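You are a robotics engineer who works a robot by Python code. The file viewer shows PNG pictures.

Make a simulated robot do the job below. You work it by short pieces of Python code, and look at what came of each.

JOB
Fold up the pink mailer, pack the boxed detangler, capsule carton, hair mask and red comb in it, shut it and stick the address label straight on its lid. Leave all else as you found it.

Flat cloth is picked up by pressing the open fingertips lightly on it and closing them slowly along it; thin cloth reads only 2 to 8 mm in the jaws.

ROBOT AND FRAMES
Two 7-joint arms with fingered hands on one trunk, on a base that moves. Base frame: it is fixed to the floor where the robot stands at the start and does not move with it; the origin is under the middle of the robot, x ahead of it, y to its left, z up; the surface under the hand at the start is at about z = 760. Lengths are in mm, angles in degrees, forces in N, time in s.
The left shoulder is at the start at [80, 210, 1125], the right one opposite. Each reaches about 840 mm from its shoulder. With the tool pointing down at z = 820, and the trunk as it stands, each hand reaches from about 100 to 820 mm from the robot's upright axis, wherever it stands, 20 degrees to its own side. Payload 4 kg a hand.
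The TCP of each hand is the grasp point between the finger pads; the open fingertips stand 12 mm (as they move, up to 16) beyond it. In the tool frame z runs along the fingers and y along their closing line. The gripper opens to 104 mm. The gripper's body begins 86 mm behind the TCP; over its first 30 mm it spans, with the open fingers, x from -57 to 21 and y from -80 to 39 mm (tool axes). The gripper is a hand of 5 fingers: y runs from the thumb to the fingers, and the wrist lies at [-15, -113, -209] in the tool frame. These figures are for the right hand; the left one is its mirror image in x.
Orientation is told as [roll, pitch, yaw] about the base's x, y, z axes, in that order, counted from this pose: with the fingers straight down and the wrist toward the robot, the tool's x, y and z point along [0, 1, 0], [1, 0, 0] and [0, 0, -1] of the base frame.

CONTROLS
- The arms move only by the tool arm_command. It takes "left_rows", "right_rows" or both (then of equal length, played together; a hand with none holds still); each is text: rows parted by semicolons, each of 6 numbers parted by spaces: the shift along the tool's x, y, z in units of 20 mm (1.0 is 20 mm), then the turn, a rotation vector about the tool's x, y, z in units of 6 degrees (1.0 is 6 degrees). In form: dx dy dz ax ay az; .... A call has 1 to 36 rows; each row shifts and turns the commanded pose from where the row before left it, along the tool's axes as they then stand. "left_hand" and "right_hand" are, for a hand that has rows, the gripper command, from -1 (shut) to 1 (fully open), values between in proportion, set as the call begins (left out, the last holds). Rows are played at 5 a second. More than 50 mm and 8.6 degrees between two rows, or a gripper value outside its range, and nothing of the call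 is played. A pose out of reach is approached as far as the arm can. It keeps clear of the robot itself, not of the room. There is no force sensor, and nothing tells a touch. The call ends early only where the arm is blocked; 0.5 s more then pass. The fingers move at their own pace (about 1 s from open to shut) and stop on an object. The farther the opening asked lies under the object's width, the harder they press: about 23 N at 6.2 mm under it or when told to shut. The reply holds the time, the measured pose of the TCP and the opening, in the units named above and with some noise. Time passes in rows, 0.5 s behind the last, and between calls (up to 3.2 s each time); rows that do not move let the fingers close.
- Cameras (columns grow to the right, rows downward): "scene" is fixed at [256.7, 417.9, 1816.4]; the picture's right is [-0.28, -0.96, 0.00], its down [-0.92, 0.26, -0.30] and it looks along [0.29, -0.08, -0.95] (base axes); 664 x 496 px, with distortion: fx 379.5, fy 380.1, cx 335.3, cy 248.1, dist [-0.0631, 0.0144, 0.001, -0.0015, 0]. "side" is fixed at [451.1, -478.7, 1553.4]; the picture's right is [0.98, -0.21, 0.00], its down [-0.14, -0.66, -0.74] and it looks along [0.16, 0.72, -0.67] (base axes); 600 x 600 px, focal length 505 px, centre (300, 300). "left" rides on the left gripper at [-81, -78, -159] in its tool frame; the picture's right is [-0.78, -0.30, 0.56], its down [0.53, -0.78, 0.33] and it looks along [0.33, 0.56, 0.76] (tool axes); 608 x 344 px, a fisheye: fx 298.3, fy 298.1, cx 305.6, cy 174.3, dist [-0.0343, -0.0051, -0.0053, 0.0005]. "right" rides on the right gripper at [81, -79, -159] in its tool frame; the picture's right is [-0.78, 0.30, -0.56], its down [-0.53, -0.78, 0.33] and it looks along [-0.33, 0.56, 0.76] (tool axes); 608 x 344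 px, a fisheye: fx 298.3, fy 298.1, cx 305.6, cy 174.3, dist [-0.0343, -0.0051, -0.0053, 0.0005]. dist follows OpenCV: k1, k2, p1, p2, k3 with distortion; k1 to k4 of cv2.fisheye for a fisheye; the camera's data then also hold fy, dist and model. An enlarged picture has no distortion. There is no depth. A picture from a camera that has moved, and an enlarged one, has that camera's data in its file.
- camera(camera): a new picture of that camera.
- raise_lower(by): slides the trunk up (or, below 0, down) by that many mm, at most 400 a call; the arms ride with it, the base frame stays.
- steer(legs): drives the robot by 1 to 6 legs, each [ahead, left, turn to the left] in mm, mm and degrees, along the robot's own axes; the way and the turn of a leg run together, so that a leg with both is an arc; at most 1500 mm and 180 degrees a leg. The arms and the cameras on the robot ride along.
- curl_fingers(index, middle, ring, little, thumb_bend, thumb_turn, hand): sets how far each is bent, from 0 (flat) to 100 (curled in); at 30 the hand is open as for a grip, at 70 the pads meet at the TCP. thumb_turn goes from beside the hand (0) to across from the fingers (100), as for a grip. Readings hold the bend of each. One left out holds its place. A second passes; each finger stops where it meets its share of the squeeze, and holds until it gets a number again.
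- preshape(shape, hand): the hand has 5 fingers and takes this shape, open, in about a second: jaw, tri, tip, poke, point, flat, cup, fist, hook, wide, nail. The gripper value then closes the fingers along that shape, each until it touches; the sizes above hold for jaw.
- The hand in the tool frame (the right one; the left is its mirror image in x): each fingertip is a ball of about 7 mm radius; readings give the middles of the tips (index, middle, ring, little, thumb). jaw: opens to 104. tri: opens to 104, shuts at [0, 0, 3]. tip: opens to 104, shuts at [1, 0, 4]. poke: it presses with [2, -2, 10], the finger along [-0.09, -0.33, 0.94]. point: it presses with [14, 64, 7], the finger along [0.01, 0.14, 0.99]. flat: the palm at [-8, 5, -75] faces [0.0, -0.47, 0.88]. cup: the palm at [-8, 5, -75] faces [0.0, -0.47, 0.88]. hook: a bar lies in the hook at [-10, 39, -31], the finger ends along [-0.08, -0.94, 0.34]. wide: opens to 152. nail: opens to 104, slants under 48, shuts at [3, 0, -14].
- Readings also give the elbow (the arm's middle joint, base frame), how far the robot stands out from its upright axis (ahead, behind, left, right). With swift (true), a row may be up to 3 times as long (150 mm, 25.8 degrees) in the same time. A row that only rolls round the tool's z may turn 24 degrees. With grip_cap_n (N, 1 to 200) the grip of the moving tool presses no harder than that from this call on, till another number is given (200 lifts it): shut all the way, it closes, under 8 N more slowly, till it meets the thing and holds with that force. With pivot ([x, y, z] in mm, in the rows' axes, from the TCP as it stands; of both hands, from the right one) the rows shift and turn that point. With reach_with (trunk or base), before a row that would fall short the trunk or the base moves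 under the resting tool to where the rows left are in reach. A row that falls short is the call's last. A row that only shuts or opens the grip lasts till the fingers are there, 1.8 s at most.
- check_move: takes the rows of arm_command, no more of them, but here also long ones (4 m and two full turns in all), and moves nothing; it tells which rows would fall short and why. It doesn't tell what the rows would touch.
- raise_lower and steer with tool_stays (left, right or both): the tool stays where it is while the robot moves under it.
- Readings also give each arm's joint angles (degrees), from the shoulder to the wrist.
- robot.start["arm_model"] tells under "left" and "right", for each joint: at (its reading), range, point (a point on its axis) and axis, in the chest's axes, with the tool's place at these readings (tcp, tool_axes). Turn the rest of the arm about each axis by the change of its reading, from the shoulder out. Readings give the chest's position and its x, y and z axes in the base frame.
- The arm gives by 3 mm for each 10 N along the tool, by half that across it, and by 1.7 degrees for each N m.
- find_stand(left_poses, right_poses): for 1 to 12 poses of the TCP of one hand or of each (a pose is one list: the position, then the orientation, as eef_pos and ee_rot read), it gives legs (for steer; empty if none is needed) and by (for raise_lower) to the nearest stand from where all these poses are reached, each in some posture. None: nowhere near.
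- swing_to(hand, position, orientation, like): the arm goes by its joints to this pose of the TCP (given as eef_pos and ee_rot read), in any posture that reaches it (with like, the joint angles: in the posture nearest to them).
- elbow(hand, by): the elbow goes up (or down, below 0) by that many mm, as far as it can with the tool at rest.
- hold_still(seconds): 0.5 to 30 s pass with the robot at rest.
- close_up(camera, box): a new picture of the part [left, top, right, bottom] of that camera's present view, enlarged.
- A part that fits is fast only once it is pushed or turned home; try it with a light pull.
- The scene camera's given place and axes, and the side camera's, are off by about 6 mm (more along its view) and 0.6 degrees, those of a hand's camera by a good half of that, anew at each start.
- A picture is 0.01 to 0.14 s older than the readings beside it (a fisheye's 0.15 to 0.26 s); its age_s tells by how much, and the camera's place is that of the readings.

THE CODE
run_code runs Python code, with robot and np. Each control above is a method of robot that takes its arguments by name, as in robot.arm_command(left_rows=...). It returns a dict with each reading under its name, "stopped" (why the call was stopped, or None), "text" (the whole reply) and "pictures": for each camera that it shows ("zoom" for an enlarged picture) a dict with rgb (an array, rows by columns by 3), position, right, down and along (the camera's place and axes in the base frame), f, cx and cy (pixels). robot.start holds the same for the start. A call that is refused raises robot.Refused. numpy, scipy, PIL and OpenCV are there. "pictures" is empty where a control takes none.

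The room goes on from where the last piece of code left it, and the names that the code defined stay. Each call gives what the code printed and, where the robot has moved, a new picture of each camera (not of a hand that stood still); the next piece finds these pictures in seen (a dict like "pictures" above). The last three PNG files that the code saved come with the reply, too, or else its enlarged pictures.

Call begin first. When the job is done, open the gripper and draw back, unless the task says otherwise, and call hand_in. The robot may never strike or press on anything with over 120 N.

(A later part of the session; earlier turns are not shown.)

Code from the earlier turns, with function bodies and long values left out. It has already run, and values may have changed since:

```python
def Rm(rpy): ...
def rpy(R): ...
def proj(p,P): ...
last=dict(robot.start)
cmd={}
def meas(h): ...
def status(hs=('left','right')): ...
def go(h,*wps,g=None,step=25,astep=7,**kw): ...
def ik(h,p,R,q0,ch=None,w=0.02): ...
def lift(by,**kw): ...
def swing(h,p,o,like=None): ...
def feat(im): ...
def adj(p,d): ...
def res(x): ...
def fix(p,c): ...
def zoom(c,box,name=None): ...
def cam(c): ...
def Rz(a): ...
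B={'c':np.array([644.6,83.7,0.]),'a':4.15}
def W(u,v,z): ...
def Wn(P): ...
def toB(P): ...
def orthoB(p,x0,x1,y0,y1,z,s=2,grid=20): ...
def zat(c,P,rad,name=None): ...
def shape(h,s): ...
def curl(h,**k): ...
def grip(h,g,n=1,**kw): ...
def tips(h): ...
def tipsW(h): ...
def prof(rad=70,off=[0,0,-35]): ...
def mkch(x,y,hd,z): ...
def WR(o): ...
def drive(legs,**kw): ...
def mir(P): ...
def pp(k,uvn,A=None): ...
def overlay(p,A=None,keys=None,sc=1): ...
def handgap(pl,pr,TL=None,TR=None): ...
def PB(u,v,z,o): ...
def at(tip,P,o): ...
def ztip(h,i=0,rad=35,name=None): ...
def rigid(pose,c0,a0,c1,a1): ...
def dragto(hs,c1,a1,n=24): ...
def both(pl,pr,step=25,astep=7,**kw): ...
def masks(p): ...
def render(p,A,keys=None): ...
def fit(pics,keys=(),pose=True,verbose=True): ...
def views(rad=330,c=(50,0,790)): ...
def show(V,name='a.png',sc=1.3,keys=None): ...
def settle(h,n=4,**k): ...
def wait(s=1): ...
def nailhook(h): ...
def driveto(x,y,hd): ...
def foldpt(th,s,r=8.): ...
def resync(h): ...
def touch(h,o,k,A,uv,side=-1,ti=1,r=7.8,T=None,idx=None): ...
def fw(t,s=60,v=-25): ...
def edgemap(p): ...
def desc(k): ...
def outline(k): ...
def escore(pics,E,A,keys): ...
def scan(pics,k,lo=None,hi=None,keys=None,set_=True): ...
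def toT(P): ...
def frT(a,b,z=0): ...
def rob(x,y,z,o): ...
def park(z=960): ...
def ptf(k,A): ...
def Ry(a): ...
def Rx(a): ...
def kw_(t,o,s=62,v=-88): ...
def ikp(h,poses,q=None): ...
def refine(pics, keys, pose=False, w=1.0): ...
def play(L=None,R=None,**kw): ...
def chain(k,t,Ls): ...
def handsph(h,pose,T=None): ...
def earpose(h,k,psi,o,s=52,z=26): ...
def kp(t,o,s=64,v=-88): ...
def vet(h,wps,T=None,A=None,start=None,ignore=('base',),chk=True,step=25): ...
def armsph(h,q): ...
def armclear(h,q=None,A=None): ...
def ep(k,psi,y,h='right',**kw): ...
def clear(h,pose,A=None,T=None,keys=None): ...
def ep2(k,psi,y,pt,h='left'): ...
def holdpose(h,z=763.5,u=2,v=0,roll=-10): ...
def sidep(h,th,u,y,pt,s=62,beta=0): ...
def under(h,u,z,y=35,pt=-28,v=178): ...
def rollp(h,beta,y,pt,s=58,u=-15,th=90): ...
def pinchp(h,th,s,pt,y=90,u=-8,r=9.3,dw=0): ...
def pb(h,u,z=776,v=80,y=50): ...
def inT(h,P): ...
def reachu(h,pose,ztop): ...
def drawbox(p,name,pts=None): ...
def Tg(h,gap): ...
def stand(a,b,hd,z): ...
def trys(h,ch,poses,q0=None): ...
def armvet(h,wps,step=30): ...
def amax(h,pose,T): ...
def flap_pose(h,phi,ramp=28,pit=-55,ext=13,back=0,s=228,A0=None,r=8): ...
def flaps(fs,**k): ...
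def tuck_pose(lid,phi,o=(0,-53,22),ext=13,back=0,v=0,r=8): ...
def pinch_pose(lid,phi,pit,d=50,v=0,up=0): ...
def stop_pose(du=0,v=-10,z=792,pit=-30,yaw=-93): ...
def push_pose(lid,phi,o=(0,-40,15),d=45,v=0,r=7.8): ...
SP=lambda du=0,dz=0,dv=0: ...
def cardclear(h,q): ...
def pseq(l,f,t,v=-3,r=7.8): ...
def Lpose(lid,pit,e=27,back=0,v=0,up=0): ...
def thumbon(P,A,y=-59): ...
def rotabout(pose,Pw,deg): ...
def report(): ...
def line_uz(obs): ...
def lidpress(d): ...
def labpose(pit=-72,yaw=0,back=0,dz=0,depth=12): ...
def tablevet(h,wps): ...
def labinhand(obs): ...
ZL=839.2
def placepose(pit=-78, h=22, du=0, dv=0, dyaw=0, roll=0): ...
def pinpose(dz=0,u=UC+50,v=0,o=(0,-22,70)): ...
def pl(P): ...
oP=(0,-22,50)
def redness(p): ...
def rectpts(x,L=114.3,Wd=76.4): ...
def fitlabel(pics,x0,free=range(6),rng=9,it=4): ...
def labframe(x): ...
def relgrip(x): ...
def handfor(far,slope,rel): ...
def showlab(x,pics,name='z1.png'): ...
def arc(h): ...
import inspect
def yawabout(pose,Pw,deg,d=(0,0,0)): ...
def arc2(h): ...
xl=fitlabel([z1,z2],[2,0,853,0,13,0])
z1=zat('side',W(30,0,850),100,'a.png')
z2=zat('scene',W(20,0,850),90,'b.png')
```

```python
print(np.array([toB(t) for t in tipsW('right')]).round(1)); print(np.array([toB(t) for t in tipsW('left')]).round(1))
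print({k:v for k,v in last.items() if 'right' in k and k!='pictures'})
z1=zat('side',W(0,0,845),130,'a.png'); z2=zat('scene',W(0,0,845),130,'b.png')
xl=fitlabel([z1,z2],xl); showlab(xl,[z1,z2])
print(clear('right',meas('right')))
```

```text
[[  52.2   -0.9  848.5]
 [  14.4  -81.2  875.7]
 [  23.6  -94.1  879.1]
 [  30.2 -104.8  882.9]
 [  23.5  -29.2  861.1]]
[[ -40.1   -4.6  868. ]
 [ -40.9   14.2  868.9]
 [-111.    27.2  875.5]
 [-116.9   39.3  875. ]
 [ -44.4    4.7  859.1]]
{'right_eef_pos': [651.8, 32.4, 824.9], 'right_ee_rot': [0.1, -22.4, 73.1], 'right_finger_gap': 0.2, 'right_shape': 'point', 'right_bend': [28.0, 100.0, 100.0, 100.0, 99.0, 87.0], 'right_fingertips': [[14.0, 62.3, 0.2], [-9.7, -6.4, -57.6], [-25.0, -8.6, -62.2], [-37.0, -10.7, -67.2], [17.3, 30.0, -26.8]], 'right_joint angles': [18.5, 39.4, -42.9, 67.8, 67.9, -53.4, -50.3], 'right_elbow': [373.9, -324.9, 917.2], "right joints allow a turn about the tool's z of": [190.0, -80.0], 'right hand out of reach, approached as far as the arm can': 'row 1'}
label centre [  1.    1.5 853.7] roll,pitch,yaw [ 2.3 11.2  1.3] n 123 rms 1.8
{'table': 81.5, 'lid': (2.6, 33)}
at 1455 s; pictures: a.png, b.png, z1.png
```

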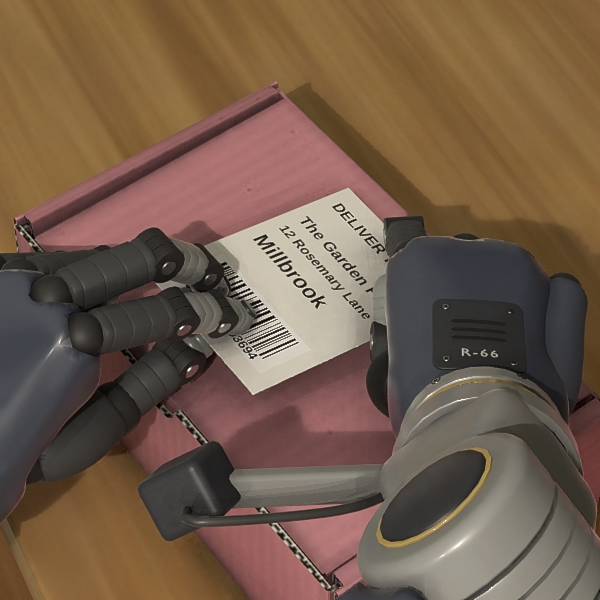

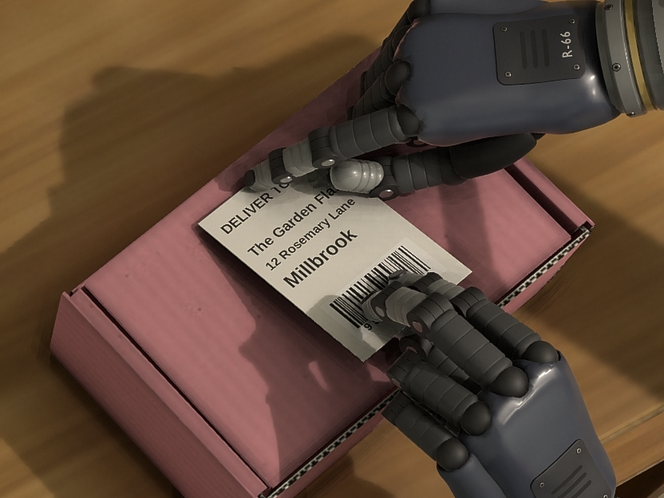

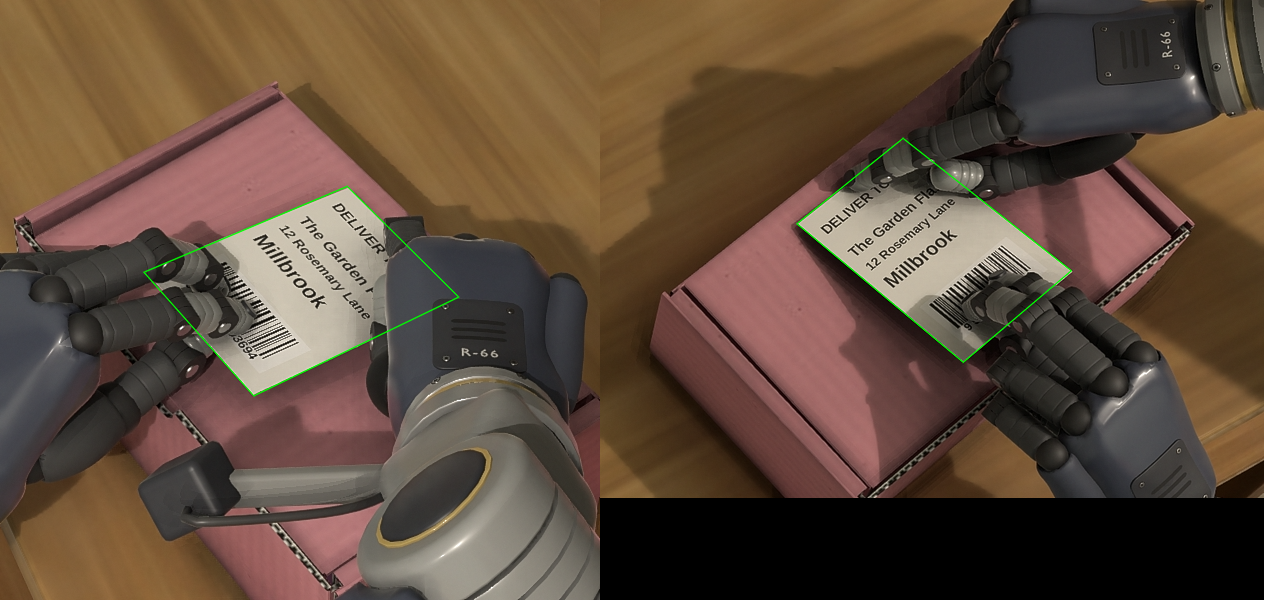

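```python
go('right',pinpose(6,u=51,o=oP),pinpose(25,u=50,o=oP),step=6)
oP=(0,-6,55)
vet('right',[pinpose(25,u=50,o=oP),pinpose(0,u=50,o=oP)])
z1=zat('side',W(0,0,845),130,'a.png'); z2=zat('scene',W(0,0,845),130,'b.png')
xl=fitlabel([z1,z2],xl); showlab(xl,[z1,z2])
```

```text
right pos [650.3  32.7 847.7] rpy [  0.1 -22.   73.3] err [0.1 0.7 0.2] aerr 0.5 gap 96.1 J [ 19.  41. -43.  70.  66. -56. -46.]
right 4 rows {'table': (79.5, 3, None), 'lid': (0.7, 3, 33)} hands 48
every row is in reach
label centre [  1.    1.2 853.6] roll,pitch,yaw [ 0.8 12.7  1.1] n 121 rms 0.8
at 1456 s; pictures: scene, right, side, a.png, b.png, z1.png
```

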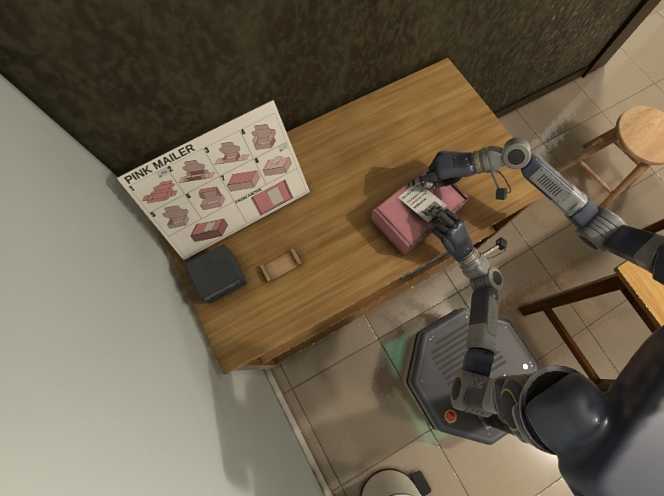

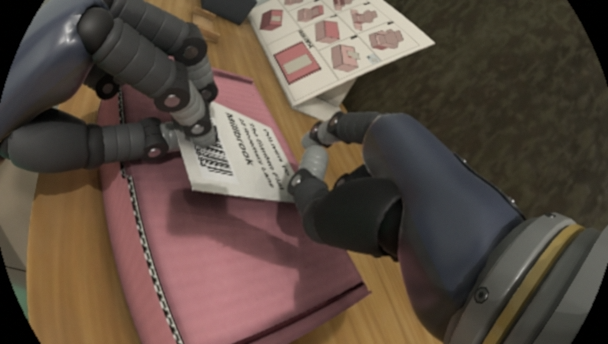

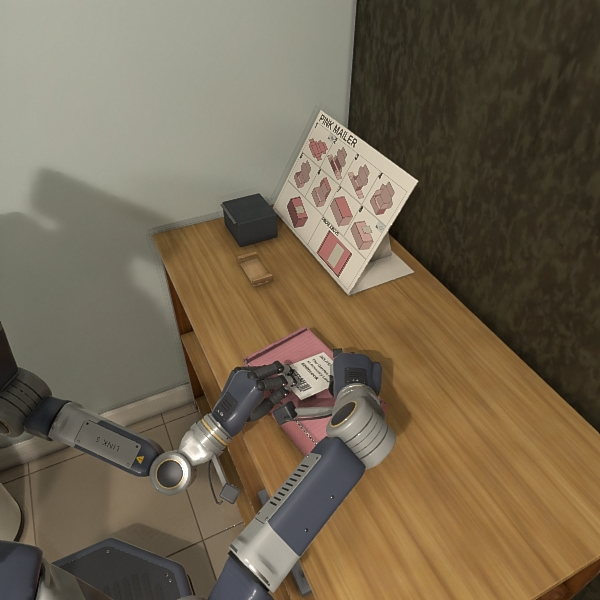

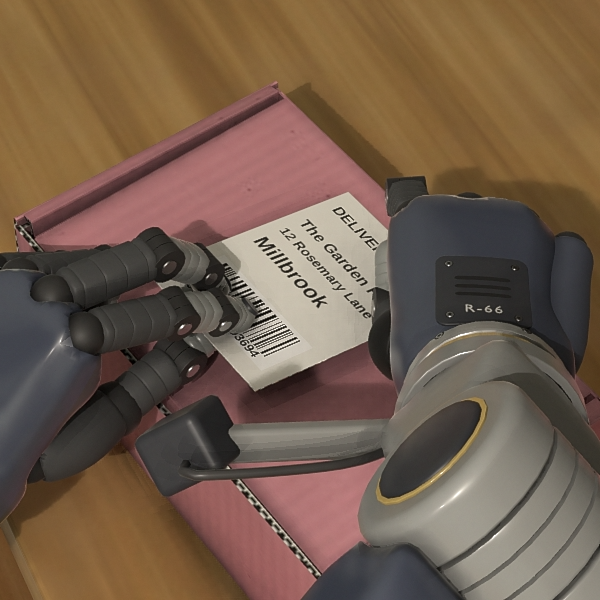

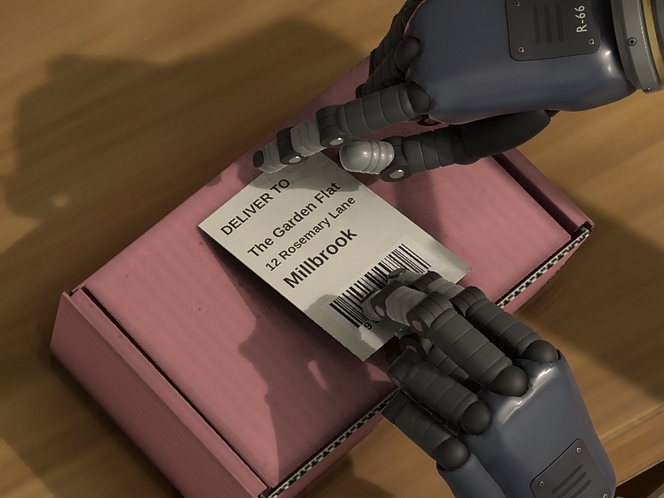

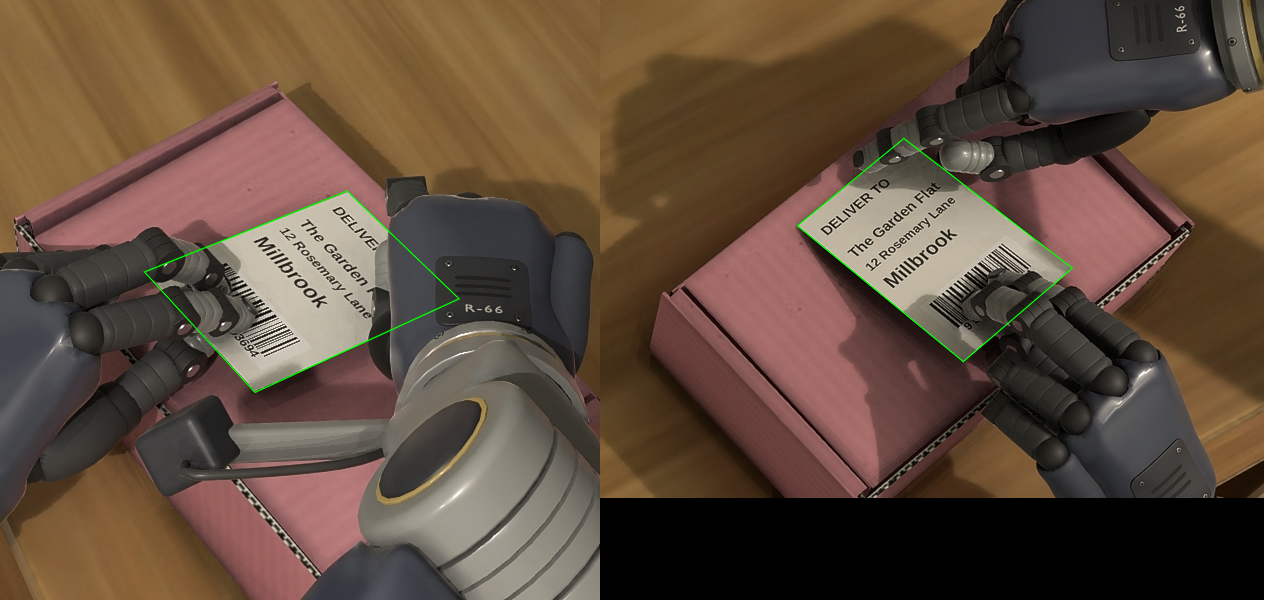

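```python
def arc3(h): return yawabout(arc(h),W(1.5,0,ZL),-0.3,(0.5,-0.3,0))
go('left',arc3(25),step=3)
go('right',pinpose(25,u=50,o=oP),pinpose(14,u=50,o=oP),step=8)
print(np.array([toB(t) for t in tipsW('right')]).round(1))
z1=zat('side',W(0,0,845),130,'a.png'); z2=zat('scene',W(0,0,845),130,'b.png');z3=zat('right',W(20,0,845),80,'a.png')
xl=fitlabel([z1,z2],xl); showlab(xl,[z1,z2])
```

```text
left pos [564.8  57.  866. ] rpy [-19.2 -74.9  43.6] err [-1.3 -0.5  1.2] aerr 0.2 gap 0.3 J [ -24.    3.  -20.   74. -121.  -67.  122.]
right pos [656.   27.8 854. ] rpy [ 0.1 -6.  78.4] err [1.4 0.  0.6] aerr 0.4 gap 96.1 J [ 14.  54. -47.  62.  64. -68. -39.]
[[ 52.2  -2.  861.2]
 [ 28.  -75.4 910.6]
 [ 38.9 -86.4 914.9]
 [ 47.2 -95.5 919.6]
 [ 28.7 -27.6 883.3]]
label centre [  1.1   1.2 853.6] roll,pitch,yaw [ 0.5 13.   1.1] n 125 rms 1.11
at 1458 s; pictures: scene, right, side, b.png, a.png, z1.png
```

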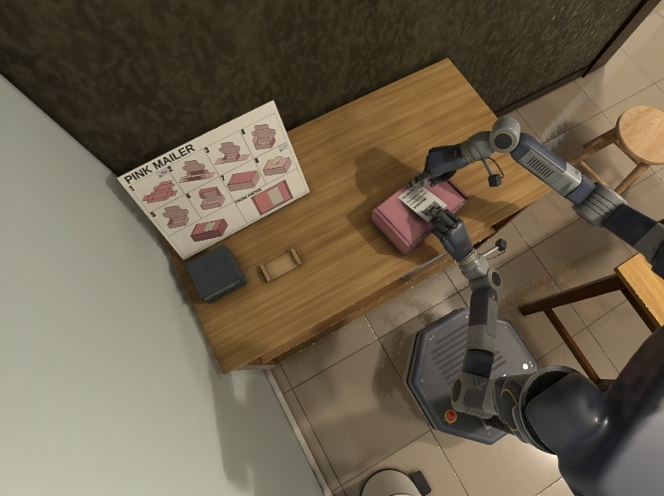

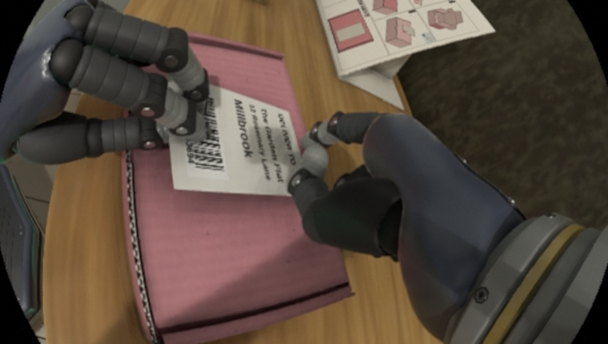

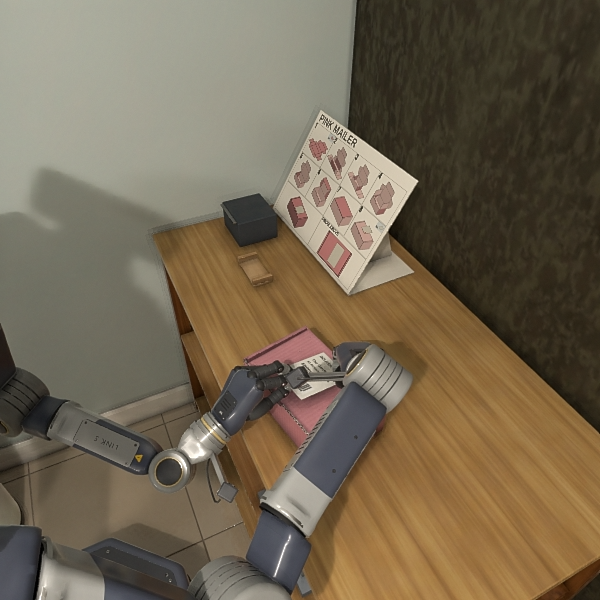

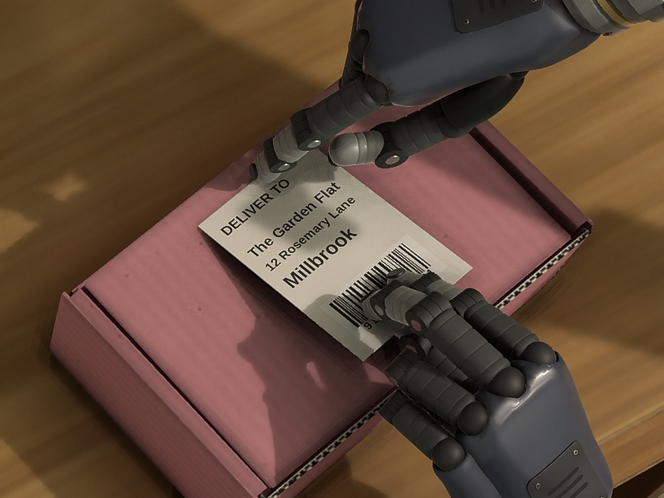

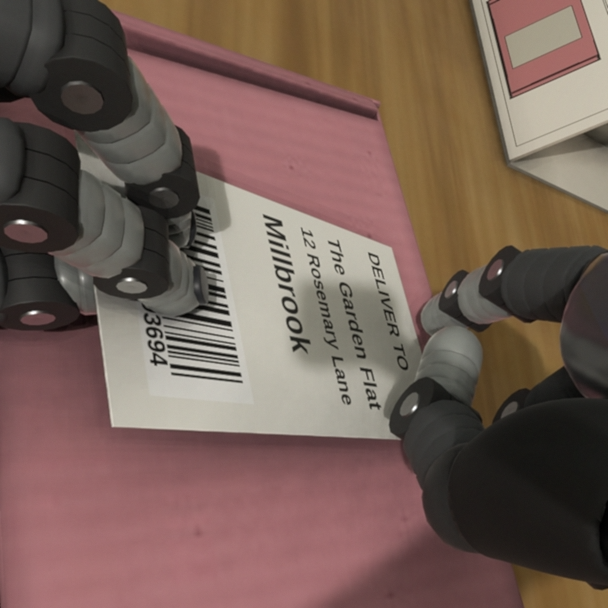

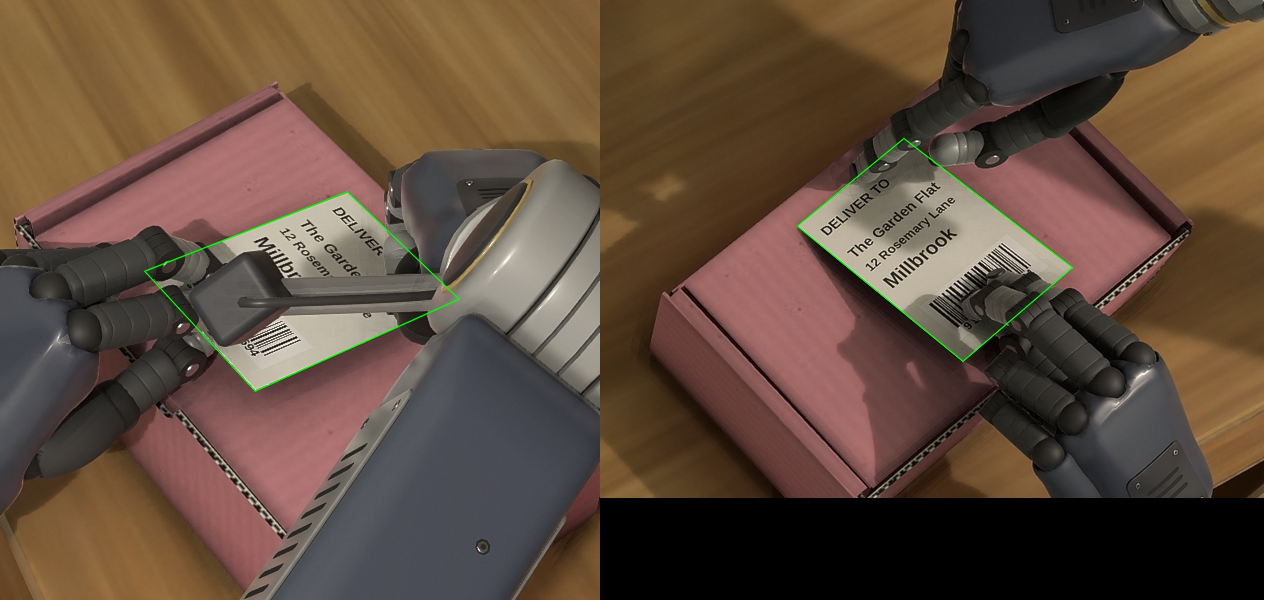

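```python
PL=yawabout(arc3(25),W(56,2,ZL),-1.1,(0,0,0))
go('left',PL,PL,step=3)
z1=zat('side',W(0,0,845),130,'a.png'); z2=zat('scene',W(0,0,845),130,'b.png')
xl=fitlabel([z1,z2],xl)
go('right',pinpose(8,u=48.5,v=3,o=oP),pinpose(5,u=48.5,v=3,o=oP),step=4)
print(toB(tipsW('right')[0]))
for dz in (3,1.5,0,-1.5):
    go('right',pinpose(dz,u=48.5,v=3,o=oP),step=4);print(dz,toB(tipsW('right')[0]),tips('right')[0])
z1=zat('side',W(0,0,845),130,'a.png'); z2=zat('scene',W(0,0,845),130,'b.png');z3=zat('right',W(20,0,845),80,'a.png')
xl=fitlabel([z1,z2],xl); showlab(xl,[z1,z2])
```

```text
left pos [564.   59.2 863.9] rpy [-19.2 -74.9  42.6] err [-1.4 -0.1 -0.9] aerr 0.1 gap 0.3 J [ -24.    2.  -20.   74. -122.  -66.  124.]
label centre [  1.    2.9 853.5] roll,pitch,yaw [ 0.6 12.9  0.1] n 124 rms 0.73
right pos [652.6  29.7 844.2] rpy [ 0.1 -6.  78.4] err [ 0.6 -0.2 -0.2] aerr 0.4 gap 96.1 J [ 13.  53. -48.  62.  63. -67. -40.]
[ 49.9   1.2 851.4]
right pos [653.6  30.5 843.2] rpy [ 0.  -6.  78.4] err [1.6 0.6 0.8] aerr 0.4 gap 96.1 J [ 13.  53. -48.  62.  63. -66. -40.]
3 [ 51.1   1.5 850.4] [13.  61.9 -0.7]
right pos [652.1  29.7 841.8] rpy [ 0.  -6.1 78.4] err [ 0.1 -0.2  0.9] aerr 0.4 gap 96.1 J [ 13.  53. -48.  62.  63. -66. -40.]
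1.5 [ 49.4   1.3 849.1] [13.  61.9 -0.7]
right pos [652.   30.8 842.2] rpy [ 0.1 -6.1 78.4] err [-0.   0.9  2.8] aerr 0.4 gap 0.1 J [ 13.  53. -47.  62.  63. -66. -40.]
0 [ 49.5   3.8 849.7] [14.  62.9 -0.8]
right pos [652.8  30.  840.9] rpy [ 0.1 -6.4 78.4] err [0.8 0.1 3. ] aerr 0.6 gap 0.1 J [ 13.  53. -47.  62.  63. -66. -40.]
-1.5 [ 49.9   2.7 848.7] [14.  62.9 -0.8]
label centre [  0.8   2.8 853.4] roll,pitch,yaw [-0.2 13.1  0.3] n 112 rms 1.44
at 1462 s; pictures: scene, right, side, b.png, a.png, z1.png
```

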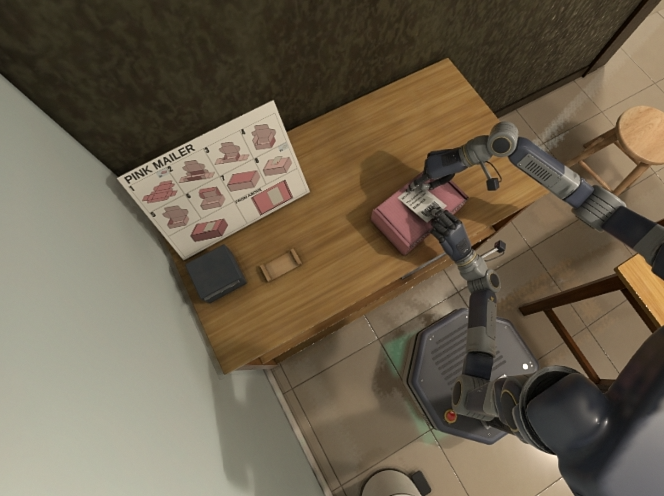

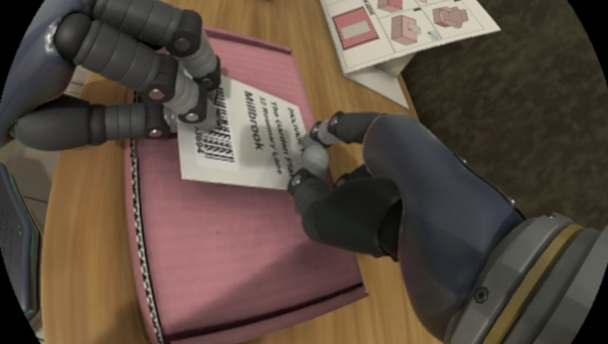

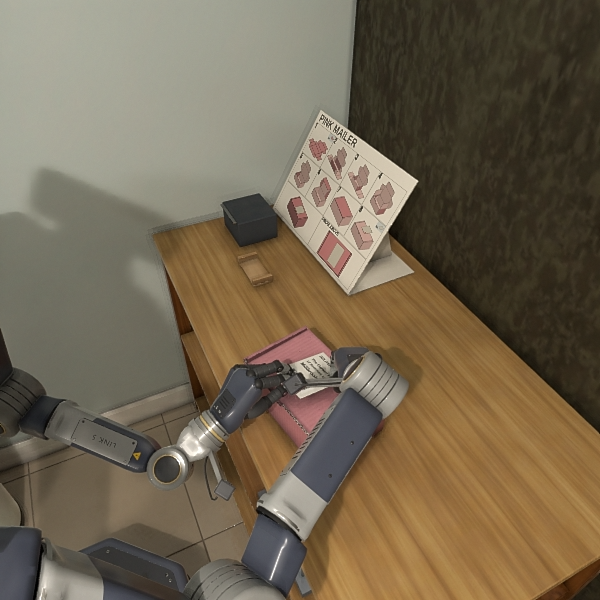

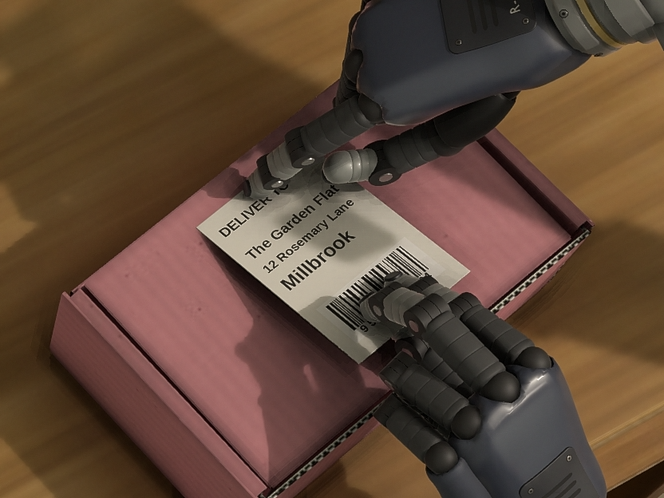

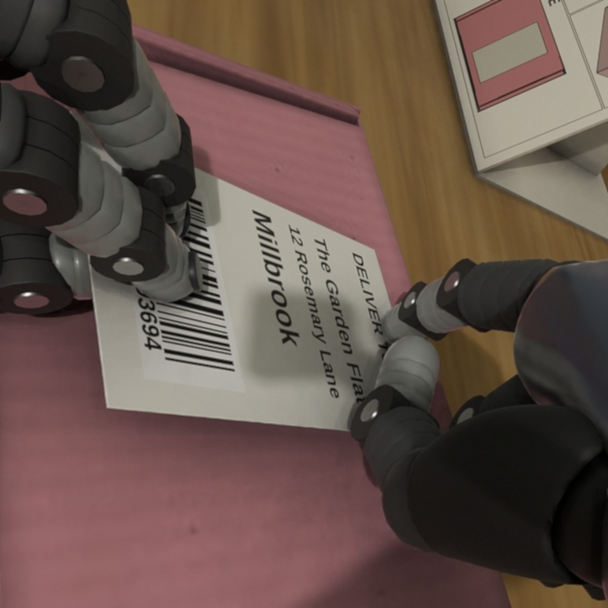

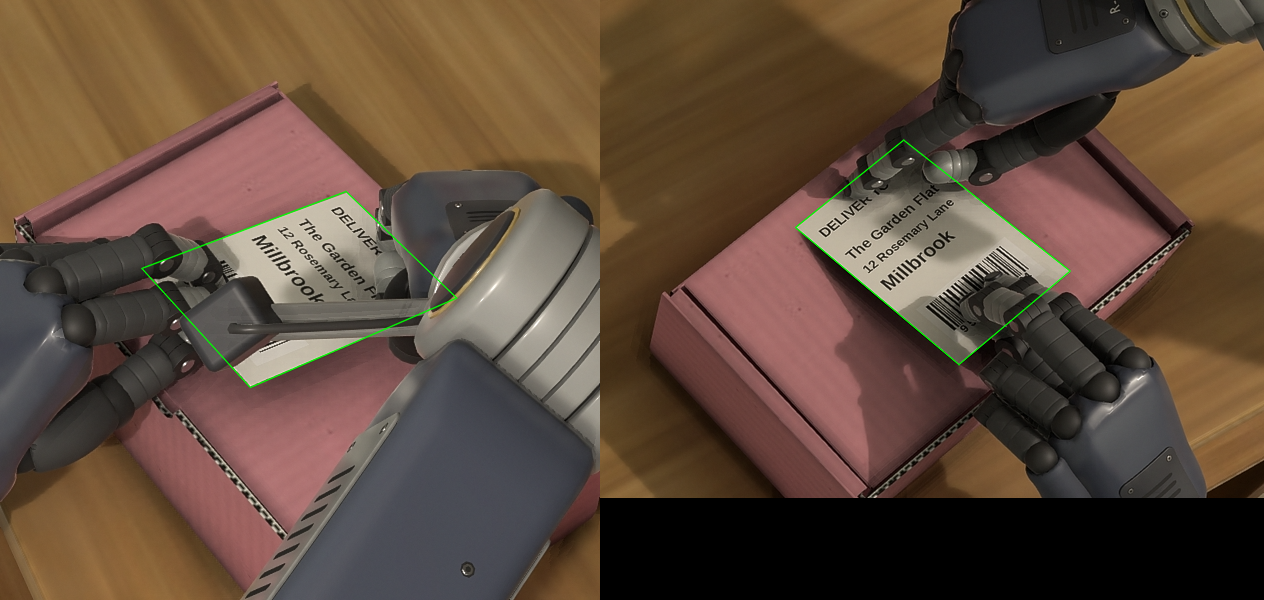

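```python
print(last['left_bend'], tips('left'))
b=last['left_bend']
r=curl('left',index=b[0]-12,middle=b[1]-12) if False else None
```

```text
[71.0, 71.0, 100.0, 100.0, 70.0, 100.0] [[ -8.2   3.7   4. ]
 [  7.9   6.5   3.3]
 [ 24.7  -4.2 -66.3]
 [ 37.   -5.  -71.7]
 [ -0.7  -4.7   2.1]]
at 1462 s; pictures: none, as the robot has not moved
```

```python
curl('left',index=60,middle=60)
print(last['left_bend'], np.array([toB(t) for t in tipsW('left')]).round(1))
status()
z1=zat('side',W(0,0,845),130,'a.png'); z2=zat('scene',W(0,0,845),130,'b.png');z3=zat('right',W(-10,0,845),80,'a.png')
xl=fitlabel([z1,z2],xl); showlab(xl,[z1,z2])
```

```text
[60.0, 62.0, 100.0, 100.0, 72.0, 100.0] [[ -35.6   -2.9  880.1]
 [ -37.1   13.6  880.1]
 [-110.    31.5  874.1]
 [-115.5   43.8  873.6]
 [ -43.7    5.   858.9]]
left pos [563.8  59.  863.9] rpy [-19.2 -74.8  42.7] err [-1.6 -0.3 -0.9] aerr 0.2 gap 9.6 J [ -24.    2.  -20.   74. -122.  -66.  124.]
right pos [652.6  30.  840.7] rpy [ 0.1 -6.4 78.4] err [0.6 0.1 2.8] aerr 0.6 gap 0.1 J [ 13.  53. -47.  62.  64. -66. -40.]
label centre [  1.3   2.9 854.7] roll,pitch,yaw [-0.3 14.5  0.3] n 102 rms 1.36
at 1463 s; pictures: scene, left, side, b.png, a.png, z1.png
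```

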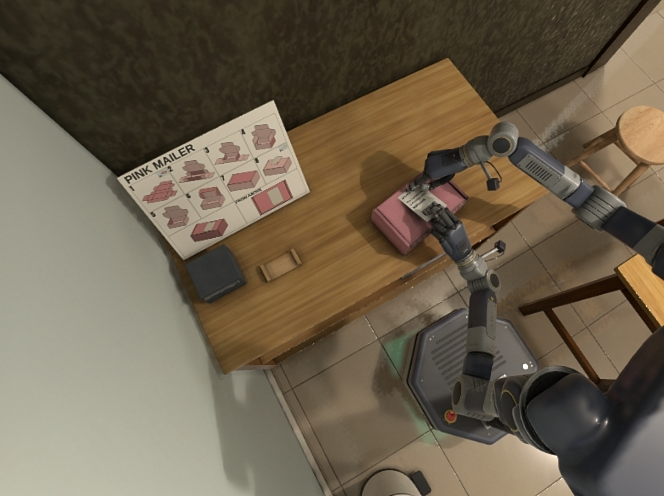

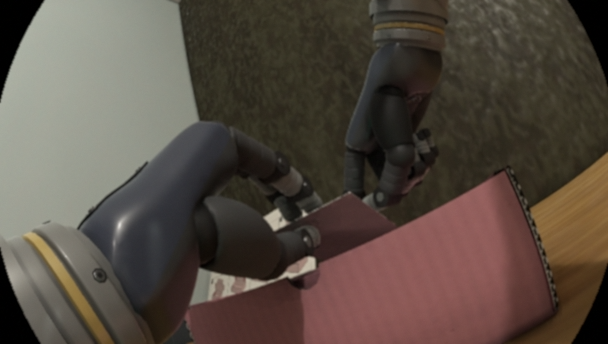

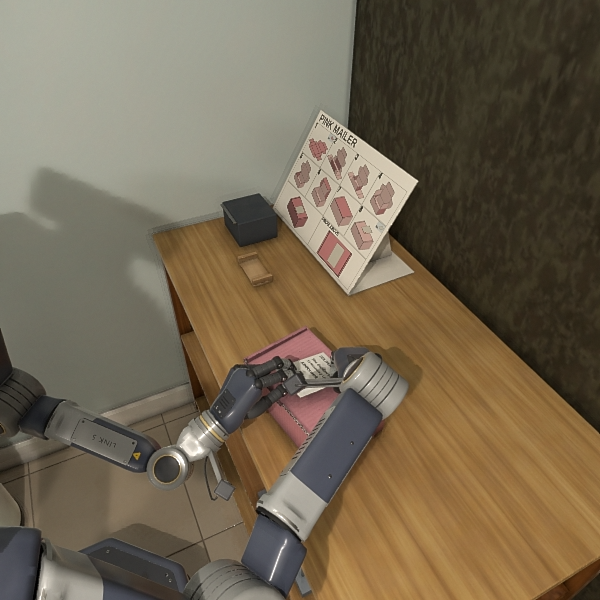

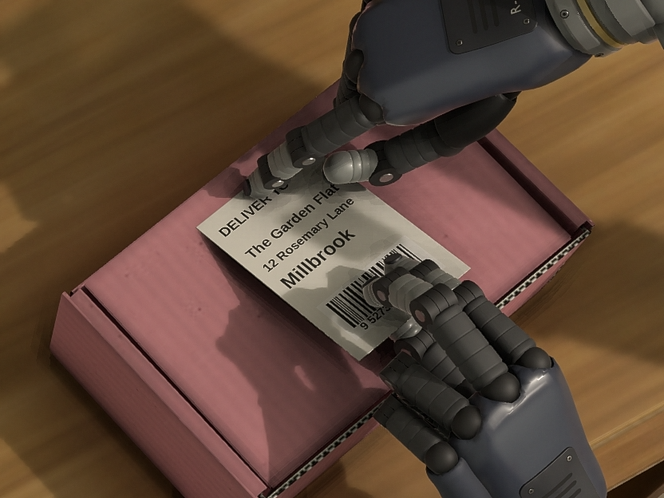

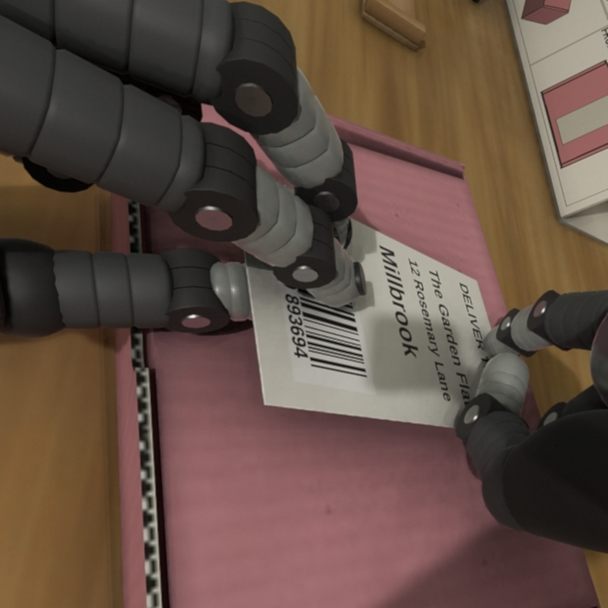

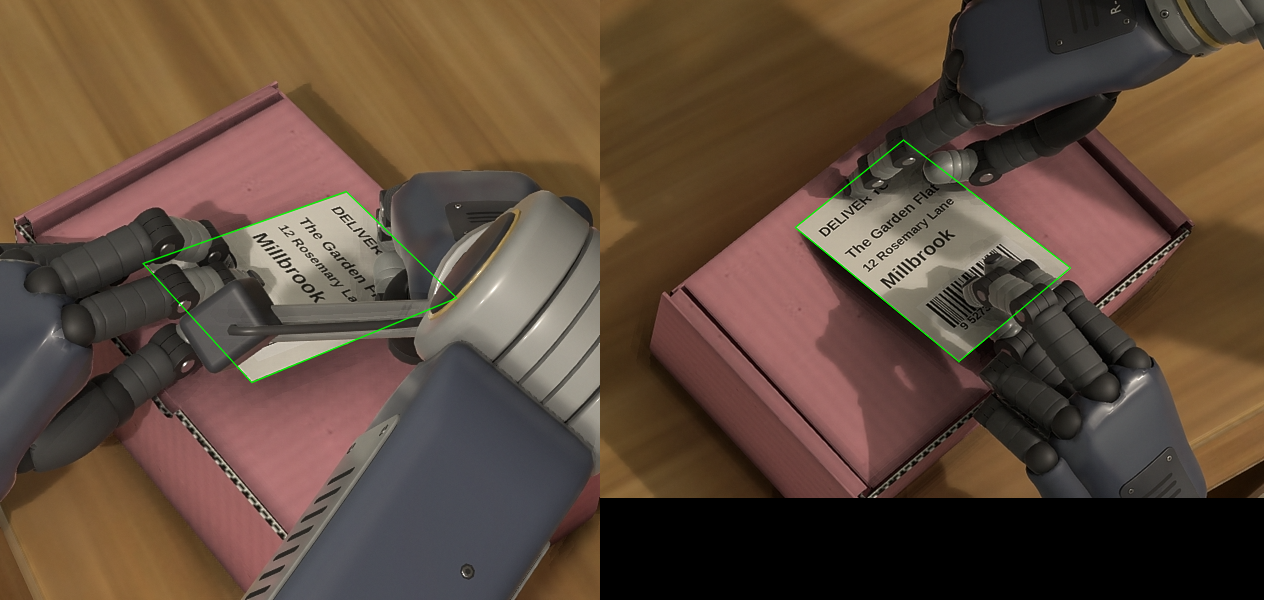

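```python
def shiftB(pose,d): return (pose[0]+Rz(B['a'])@np.array(d,float),pose[1])
go('left',shiftB(PL,(-10,0,-1)),step=2.5)
z2=zat('scene',W(0,0,845),130,'b.png');z1=zat('side',W(0,0,845),130,'a.png');xl=fitlabel([z1,z2],xl)
if abs(xl[5])<1.5:
    go('left',shiftB(PL,(-24,0,-1)),step=2)
    go('left',shiftB(PL,(-40,0,2)),step=5)
z1=zat('side',W(0,0,845),130,'a.png'); z2=zat('scene',W(0,0,845),130,'b.png');z3=zat('right',W(-10,0,845),80,'a.png')
xl=fitlabel([z1,z2],[0,3,840.5,0,0,0]); showlab(xl,[z1,z2])
```

```text
left pos [554.8  55.  863.7] rpy [-19.3 -74.8  42.6] err [-1.5 -0.2 -0.1] aerr 0.3 gap 9.7 J [ -24.    1.  -20.   75. -122.  -67.  123.]
label centre [  0.7   2.7 852.9] roll,pitch,yaw [-0.2 12.7  0.2] n 108 rms 1.53
left pos [543.8  49.4 863.7] rpy [-19.2 -74.9  42.6] err [ 0.3 -0.2 -0.1] aerr 0.1 gap 10.4 J [ -25.   -1.  -21.   77. -122.  -68.  122.]
left pos [528.   40.2 866.8] rpy [-19.2 -74.9  42.6] err [-0.8 -2.9  0. ] aerr 0.1 gap 10.7 J [ -26.   -2.  -22.   78. -122.  -70.  120.]
label centre [ -0.7   2.3 838.4] roll,pitch,yaw [-0.1 -2.4 -0.1] n 151 rms 1.18
at 1468 s; pictures: scene, left, side, b.png, a.png, z1.png
```

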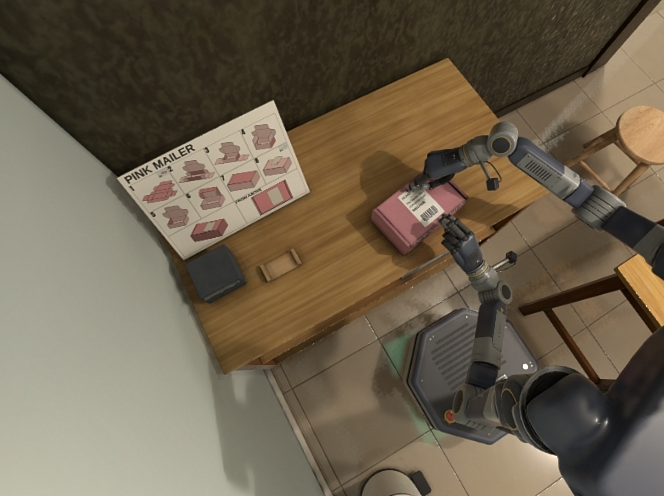

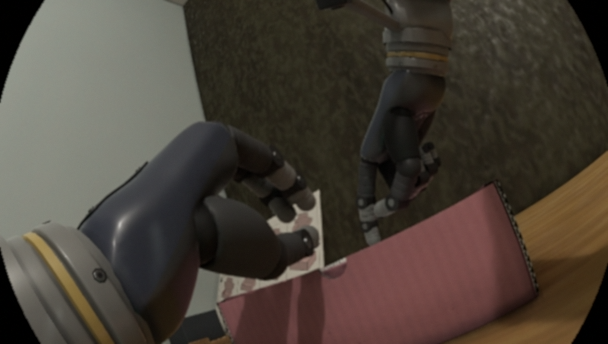

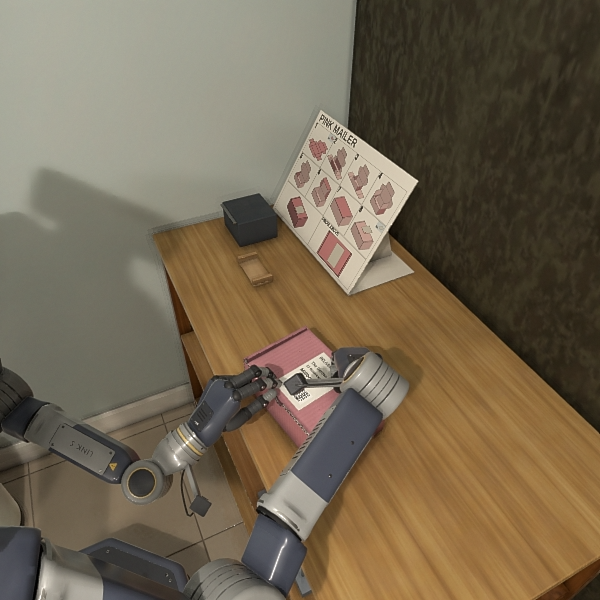

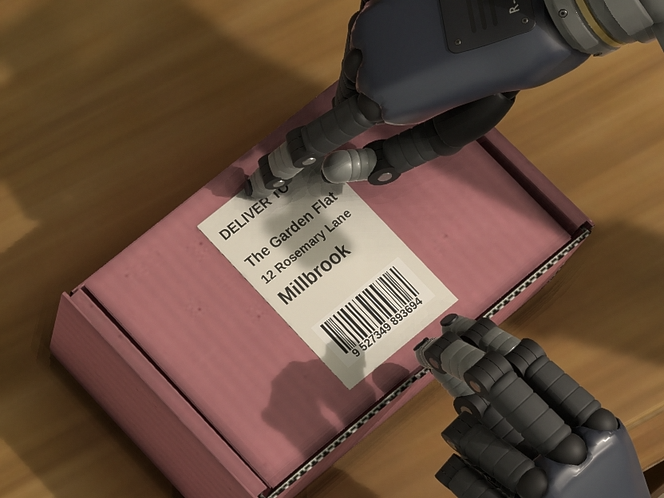

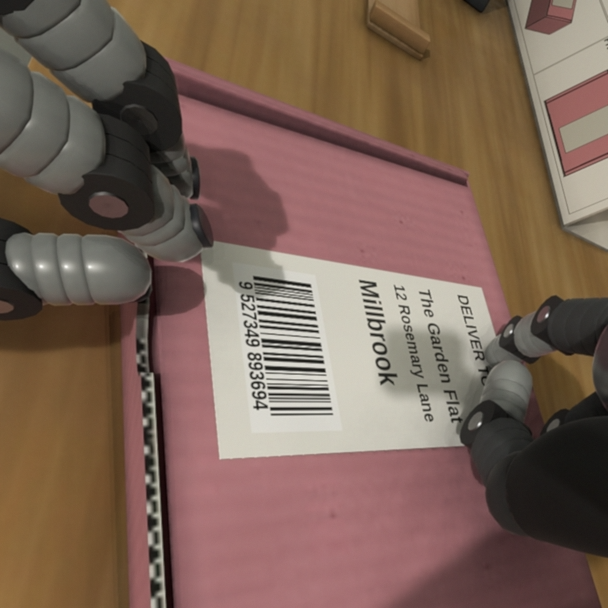

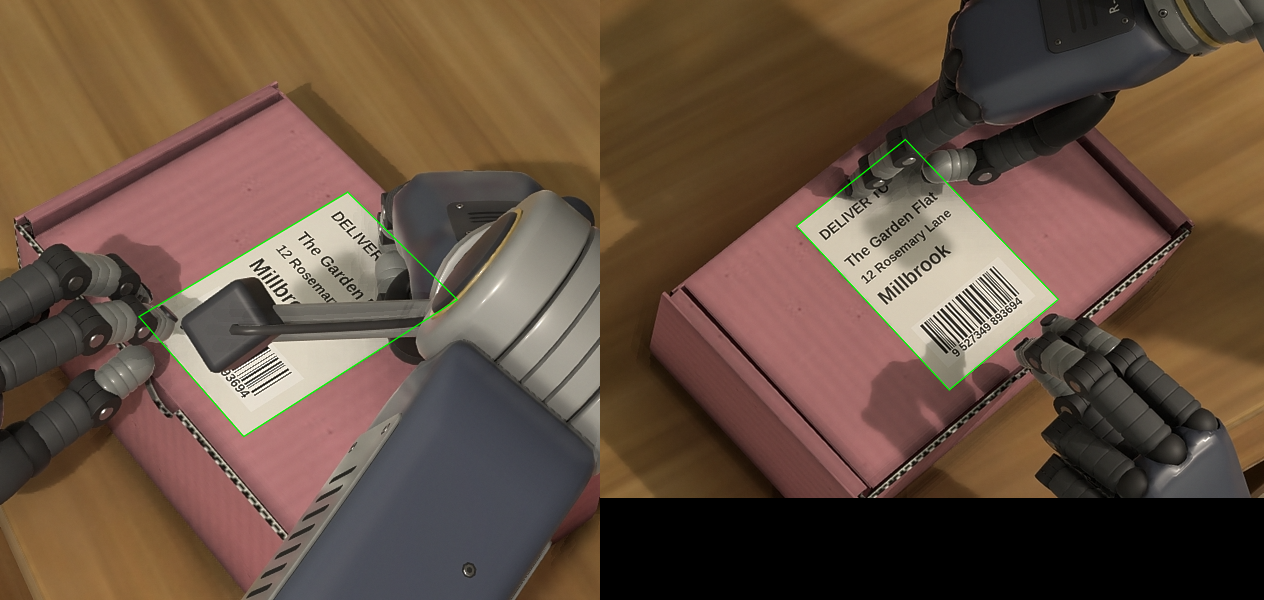

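```python
R0=cmd['left'][1]
def pz(p,o): return (np.array(p,float),Rm(*o) if Rm.__code__.co_argcount==3 else Rm(o))
routeL=[shiftB(PL,(-42,15,30)),shiftB(placepose(-70,70),(-45,60,0)),shiftB(placepose(-58,95),(-45,110,0)),shiftB(placepose(-45,120),(-45,160,0)),pz((500,290,985),(0,-35,18))]
for w in routeL: print(w[0].round(),np.round(rpy(w[1])))
vet('left',routeL)
```

```text
[521.  56. 895.] [-0.  0. -0.]
[507.  93. 906.] [  0. -70.  24.]
[486. 139. 932.] [  0. -58.  24.]
[465. 184. 957.] [  0. -45.  24.]
[500. 290. 985.] [  0. -35.  18.]
left 24 rows {'table': (-117.6, 12, None), 'F': (-7.5, 12, 0), 'T': (-4.9, 12, 0), 'FR': (3.8, 12, 20), 'SR': (4.9, 12, 20), 'IR': (8.0, 12, 20)} hands 83
left hand would fall short: row 9, 10, 11, 12, 13 (row 9: joint 6 at its end (1 is at the shoulder); short by 2.0 mm and 5.0 degrees; another posture of the arm reaches the last pose; with reach_with the robot looks for a place from which the rows are in reach)
at 1468 s; pictures: scene, side
```

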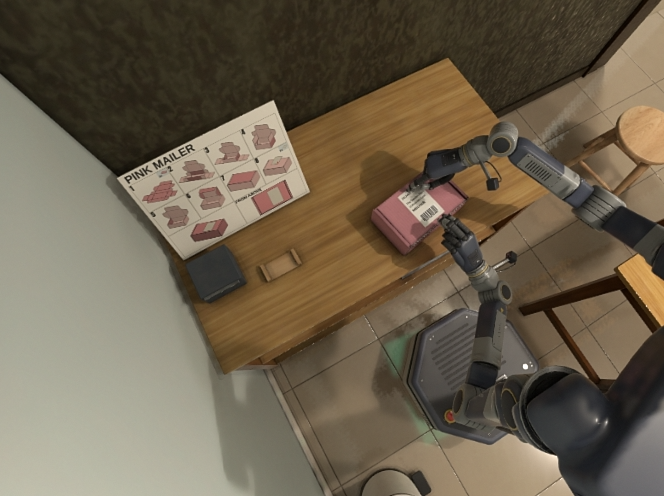

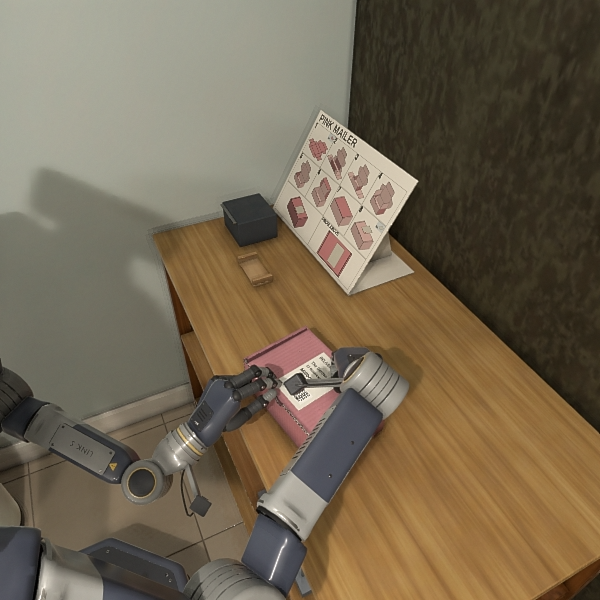

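```python
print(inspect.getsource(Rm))
R0=np.array([[0,1,0],[1,0,0],[0,0,-1.]]).T
print(np.round(rpy(cmd['left'][1]),1), last['left_ee_rot'], np.round(rpy(cmd['right'][1]),1), last['right_ee_rot'])
import types
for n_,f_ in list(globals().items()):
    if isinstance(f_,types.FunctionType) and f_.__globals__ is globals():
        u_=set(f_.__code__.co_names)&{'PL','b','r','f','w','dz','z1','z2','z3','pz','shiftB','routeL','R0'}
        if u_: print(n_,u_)
routeL=[shiftB(PL,(-42,15,30)),shiftB(placepose(-70,70),(-45,60,0)),shiftB(placepose(-58,95),(-45,110,0)),shiftB(placepose(-45,120),(-45,160,0)),pz((500,290,985),(0,-35,18))]
for w in routeL: print(w[0].round(),np.round(rpy(w[1])))
vet('left',routeL)
```

```text
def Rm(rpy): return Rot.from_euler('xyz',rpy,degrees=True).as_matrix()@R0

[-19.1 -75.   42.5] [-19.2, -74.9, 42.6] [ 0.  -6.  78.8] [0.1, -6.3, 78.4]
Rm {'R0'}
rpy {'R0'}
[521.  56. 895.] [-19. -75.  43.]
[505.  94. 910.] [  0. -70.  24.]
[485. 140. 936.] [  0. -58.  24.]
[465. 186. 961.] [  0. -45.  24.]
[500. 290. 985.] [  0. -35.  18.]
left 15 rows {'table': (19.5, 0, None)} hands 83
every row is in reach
at 1468 s; pictures: scene, side
```

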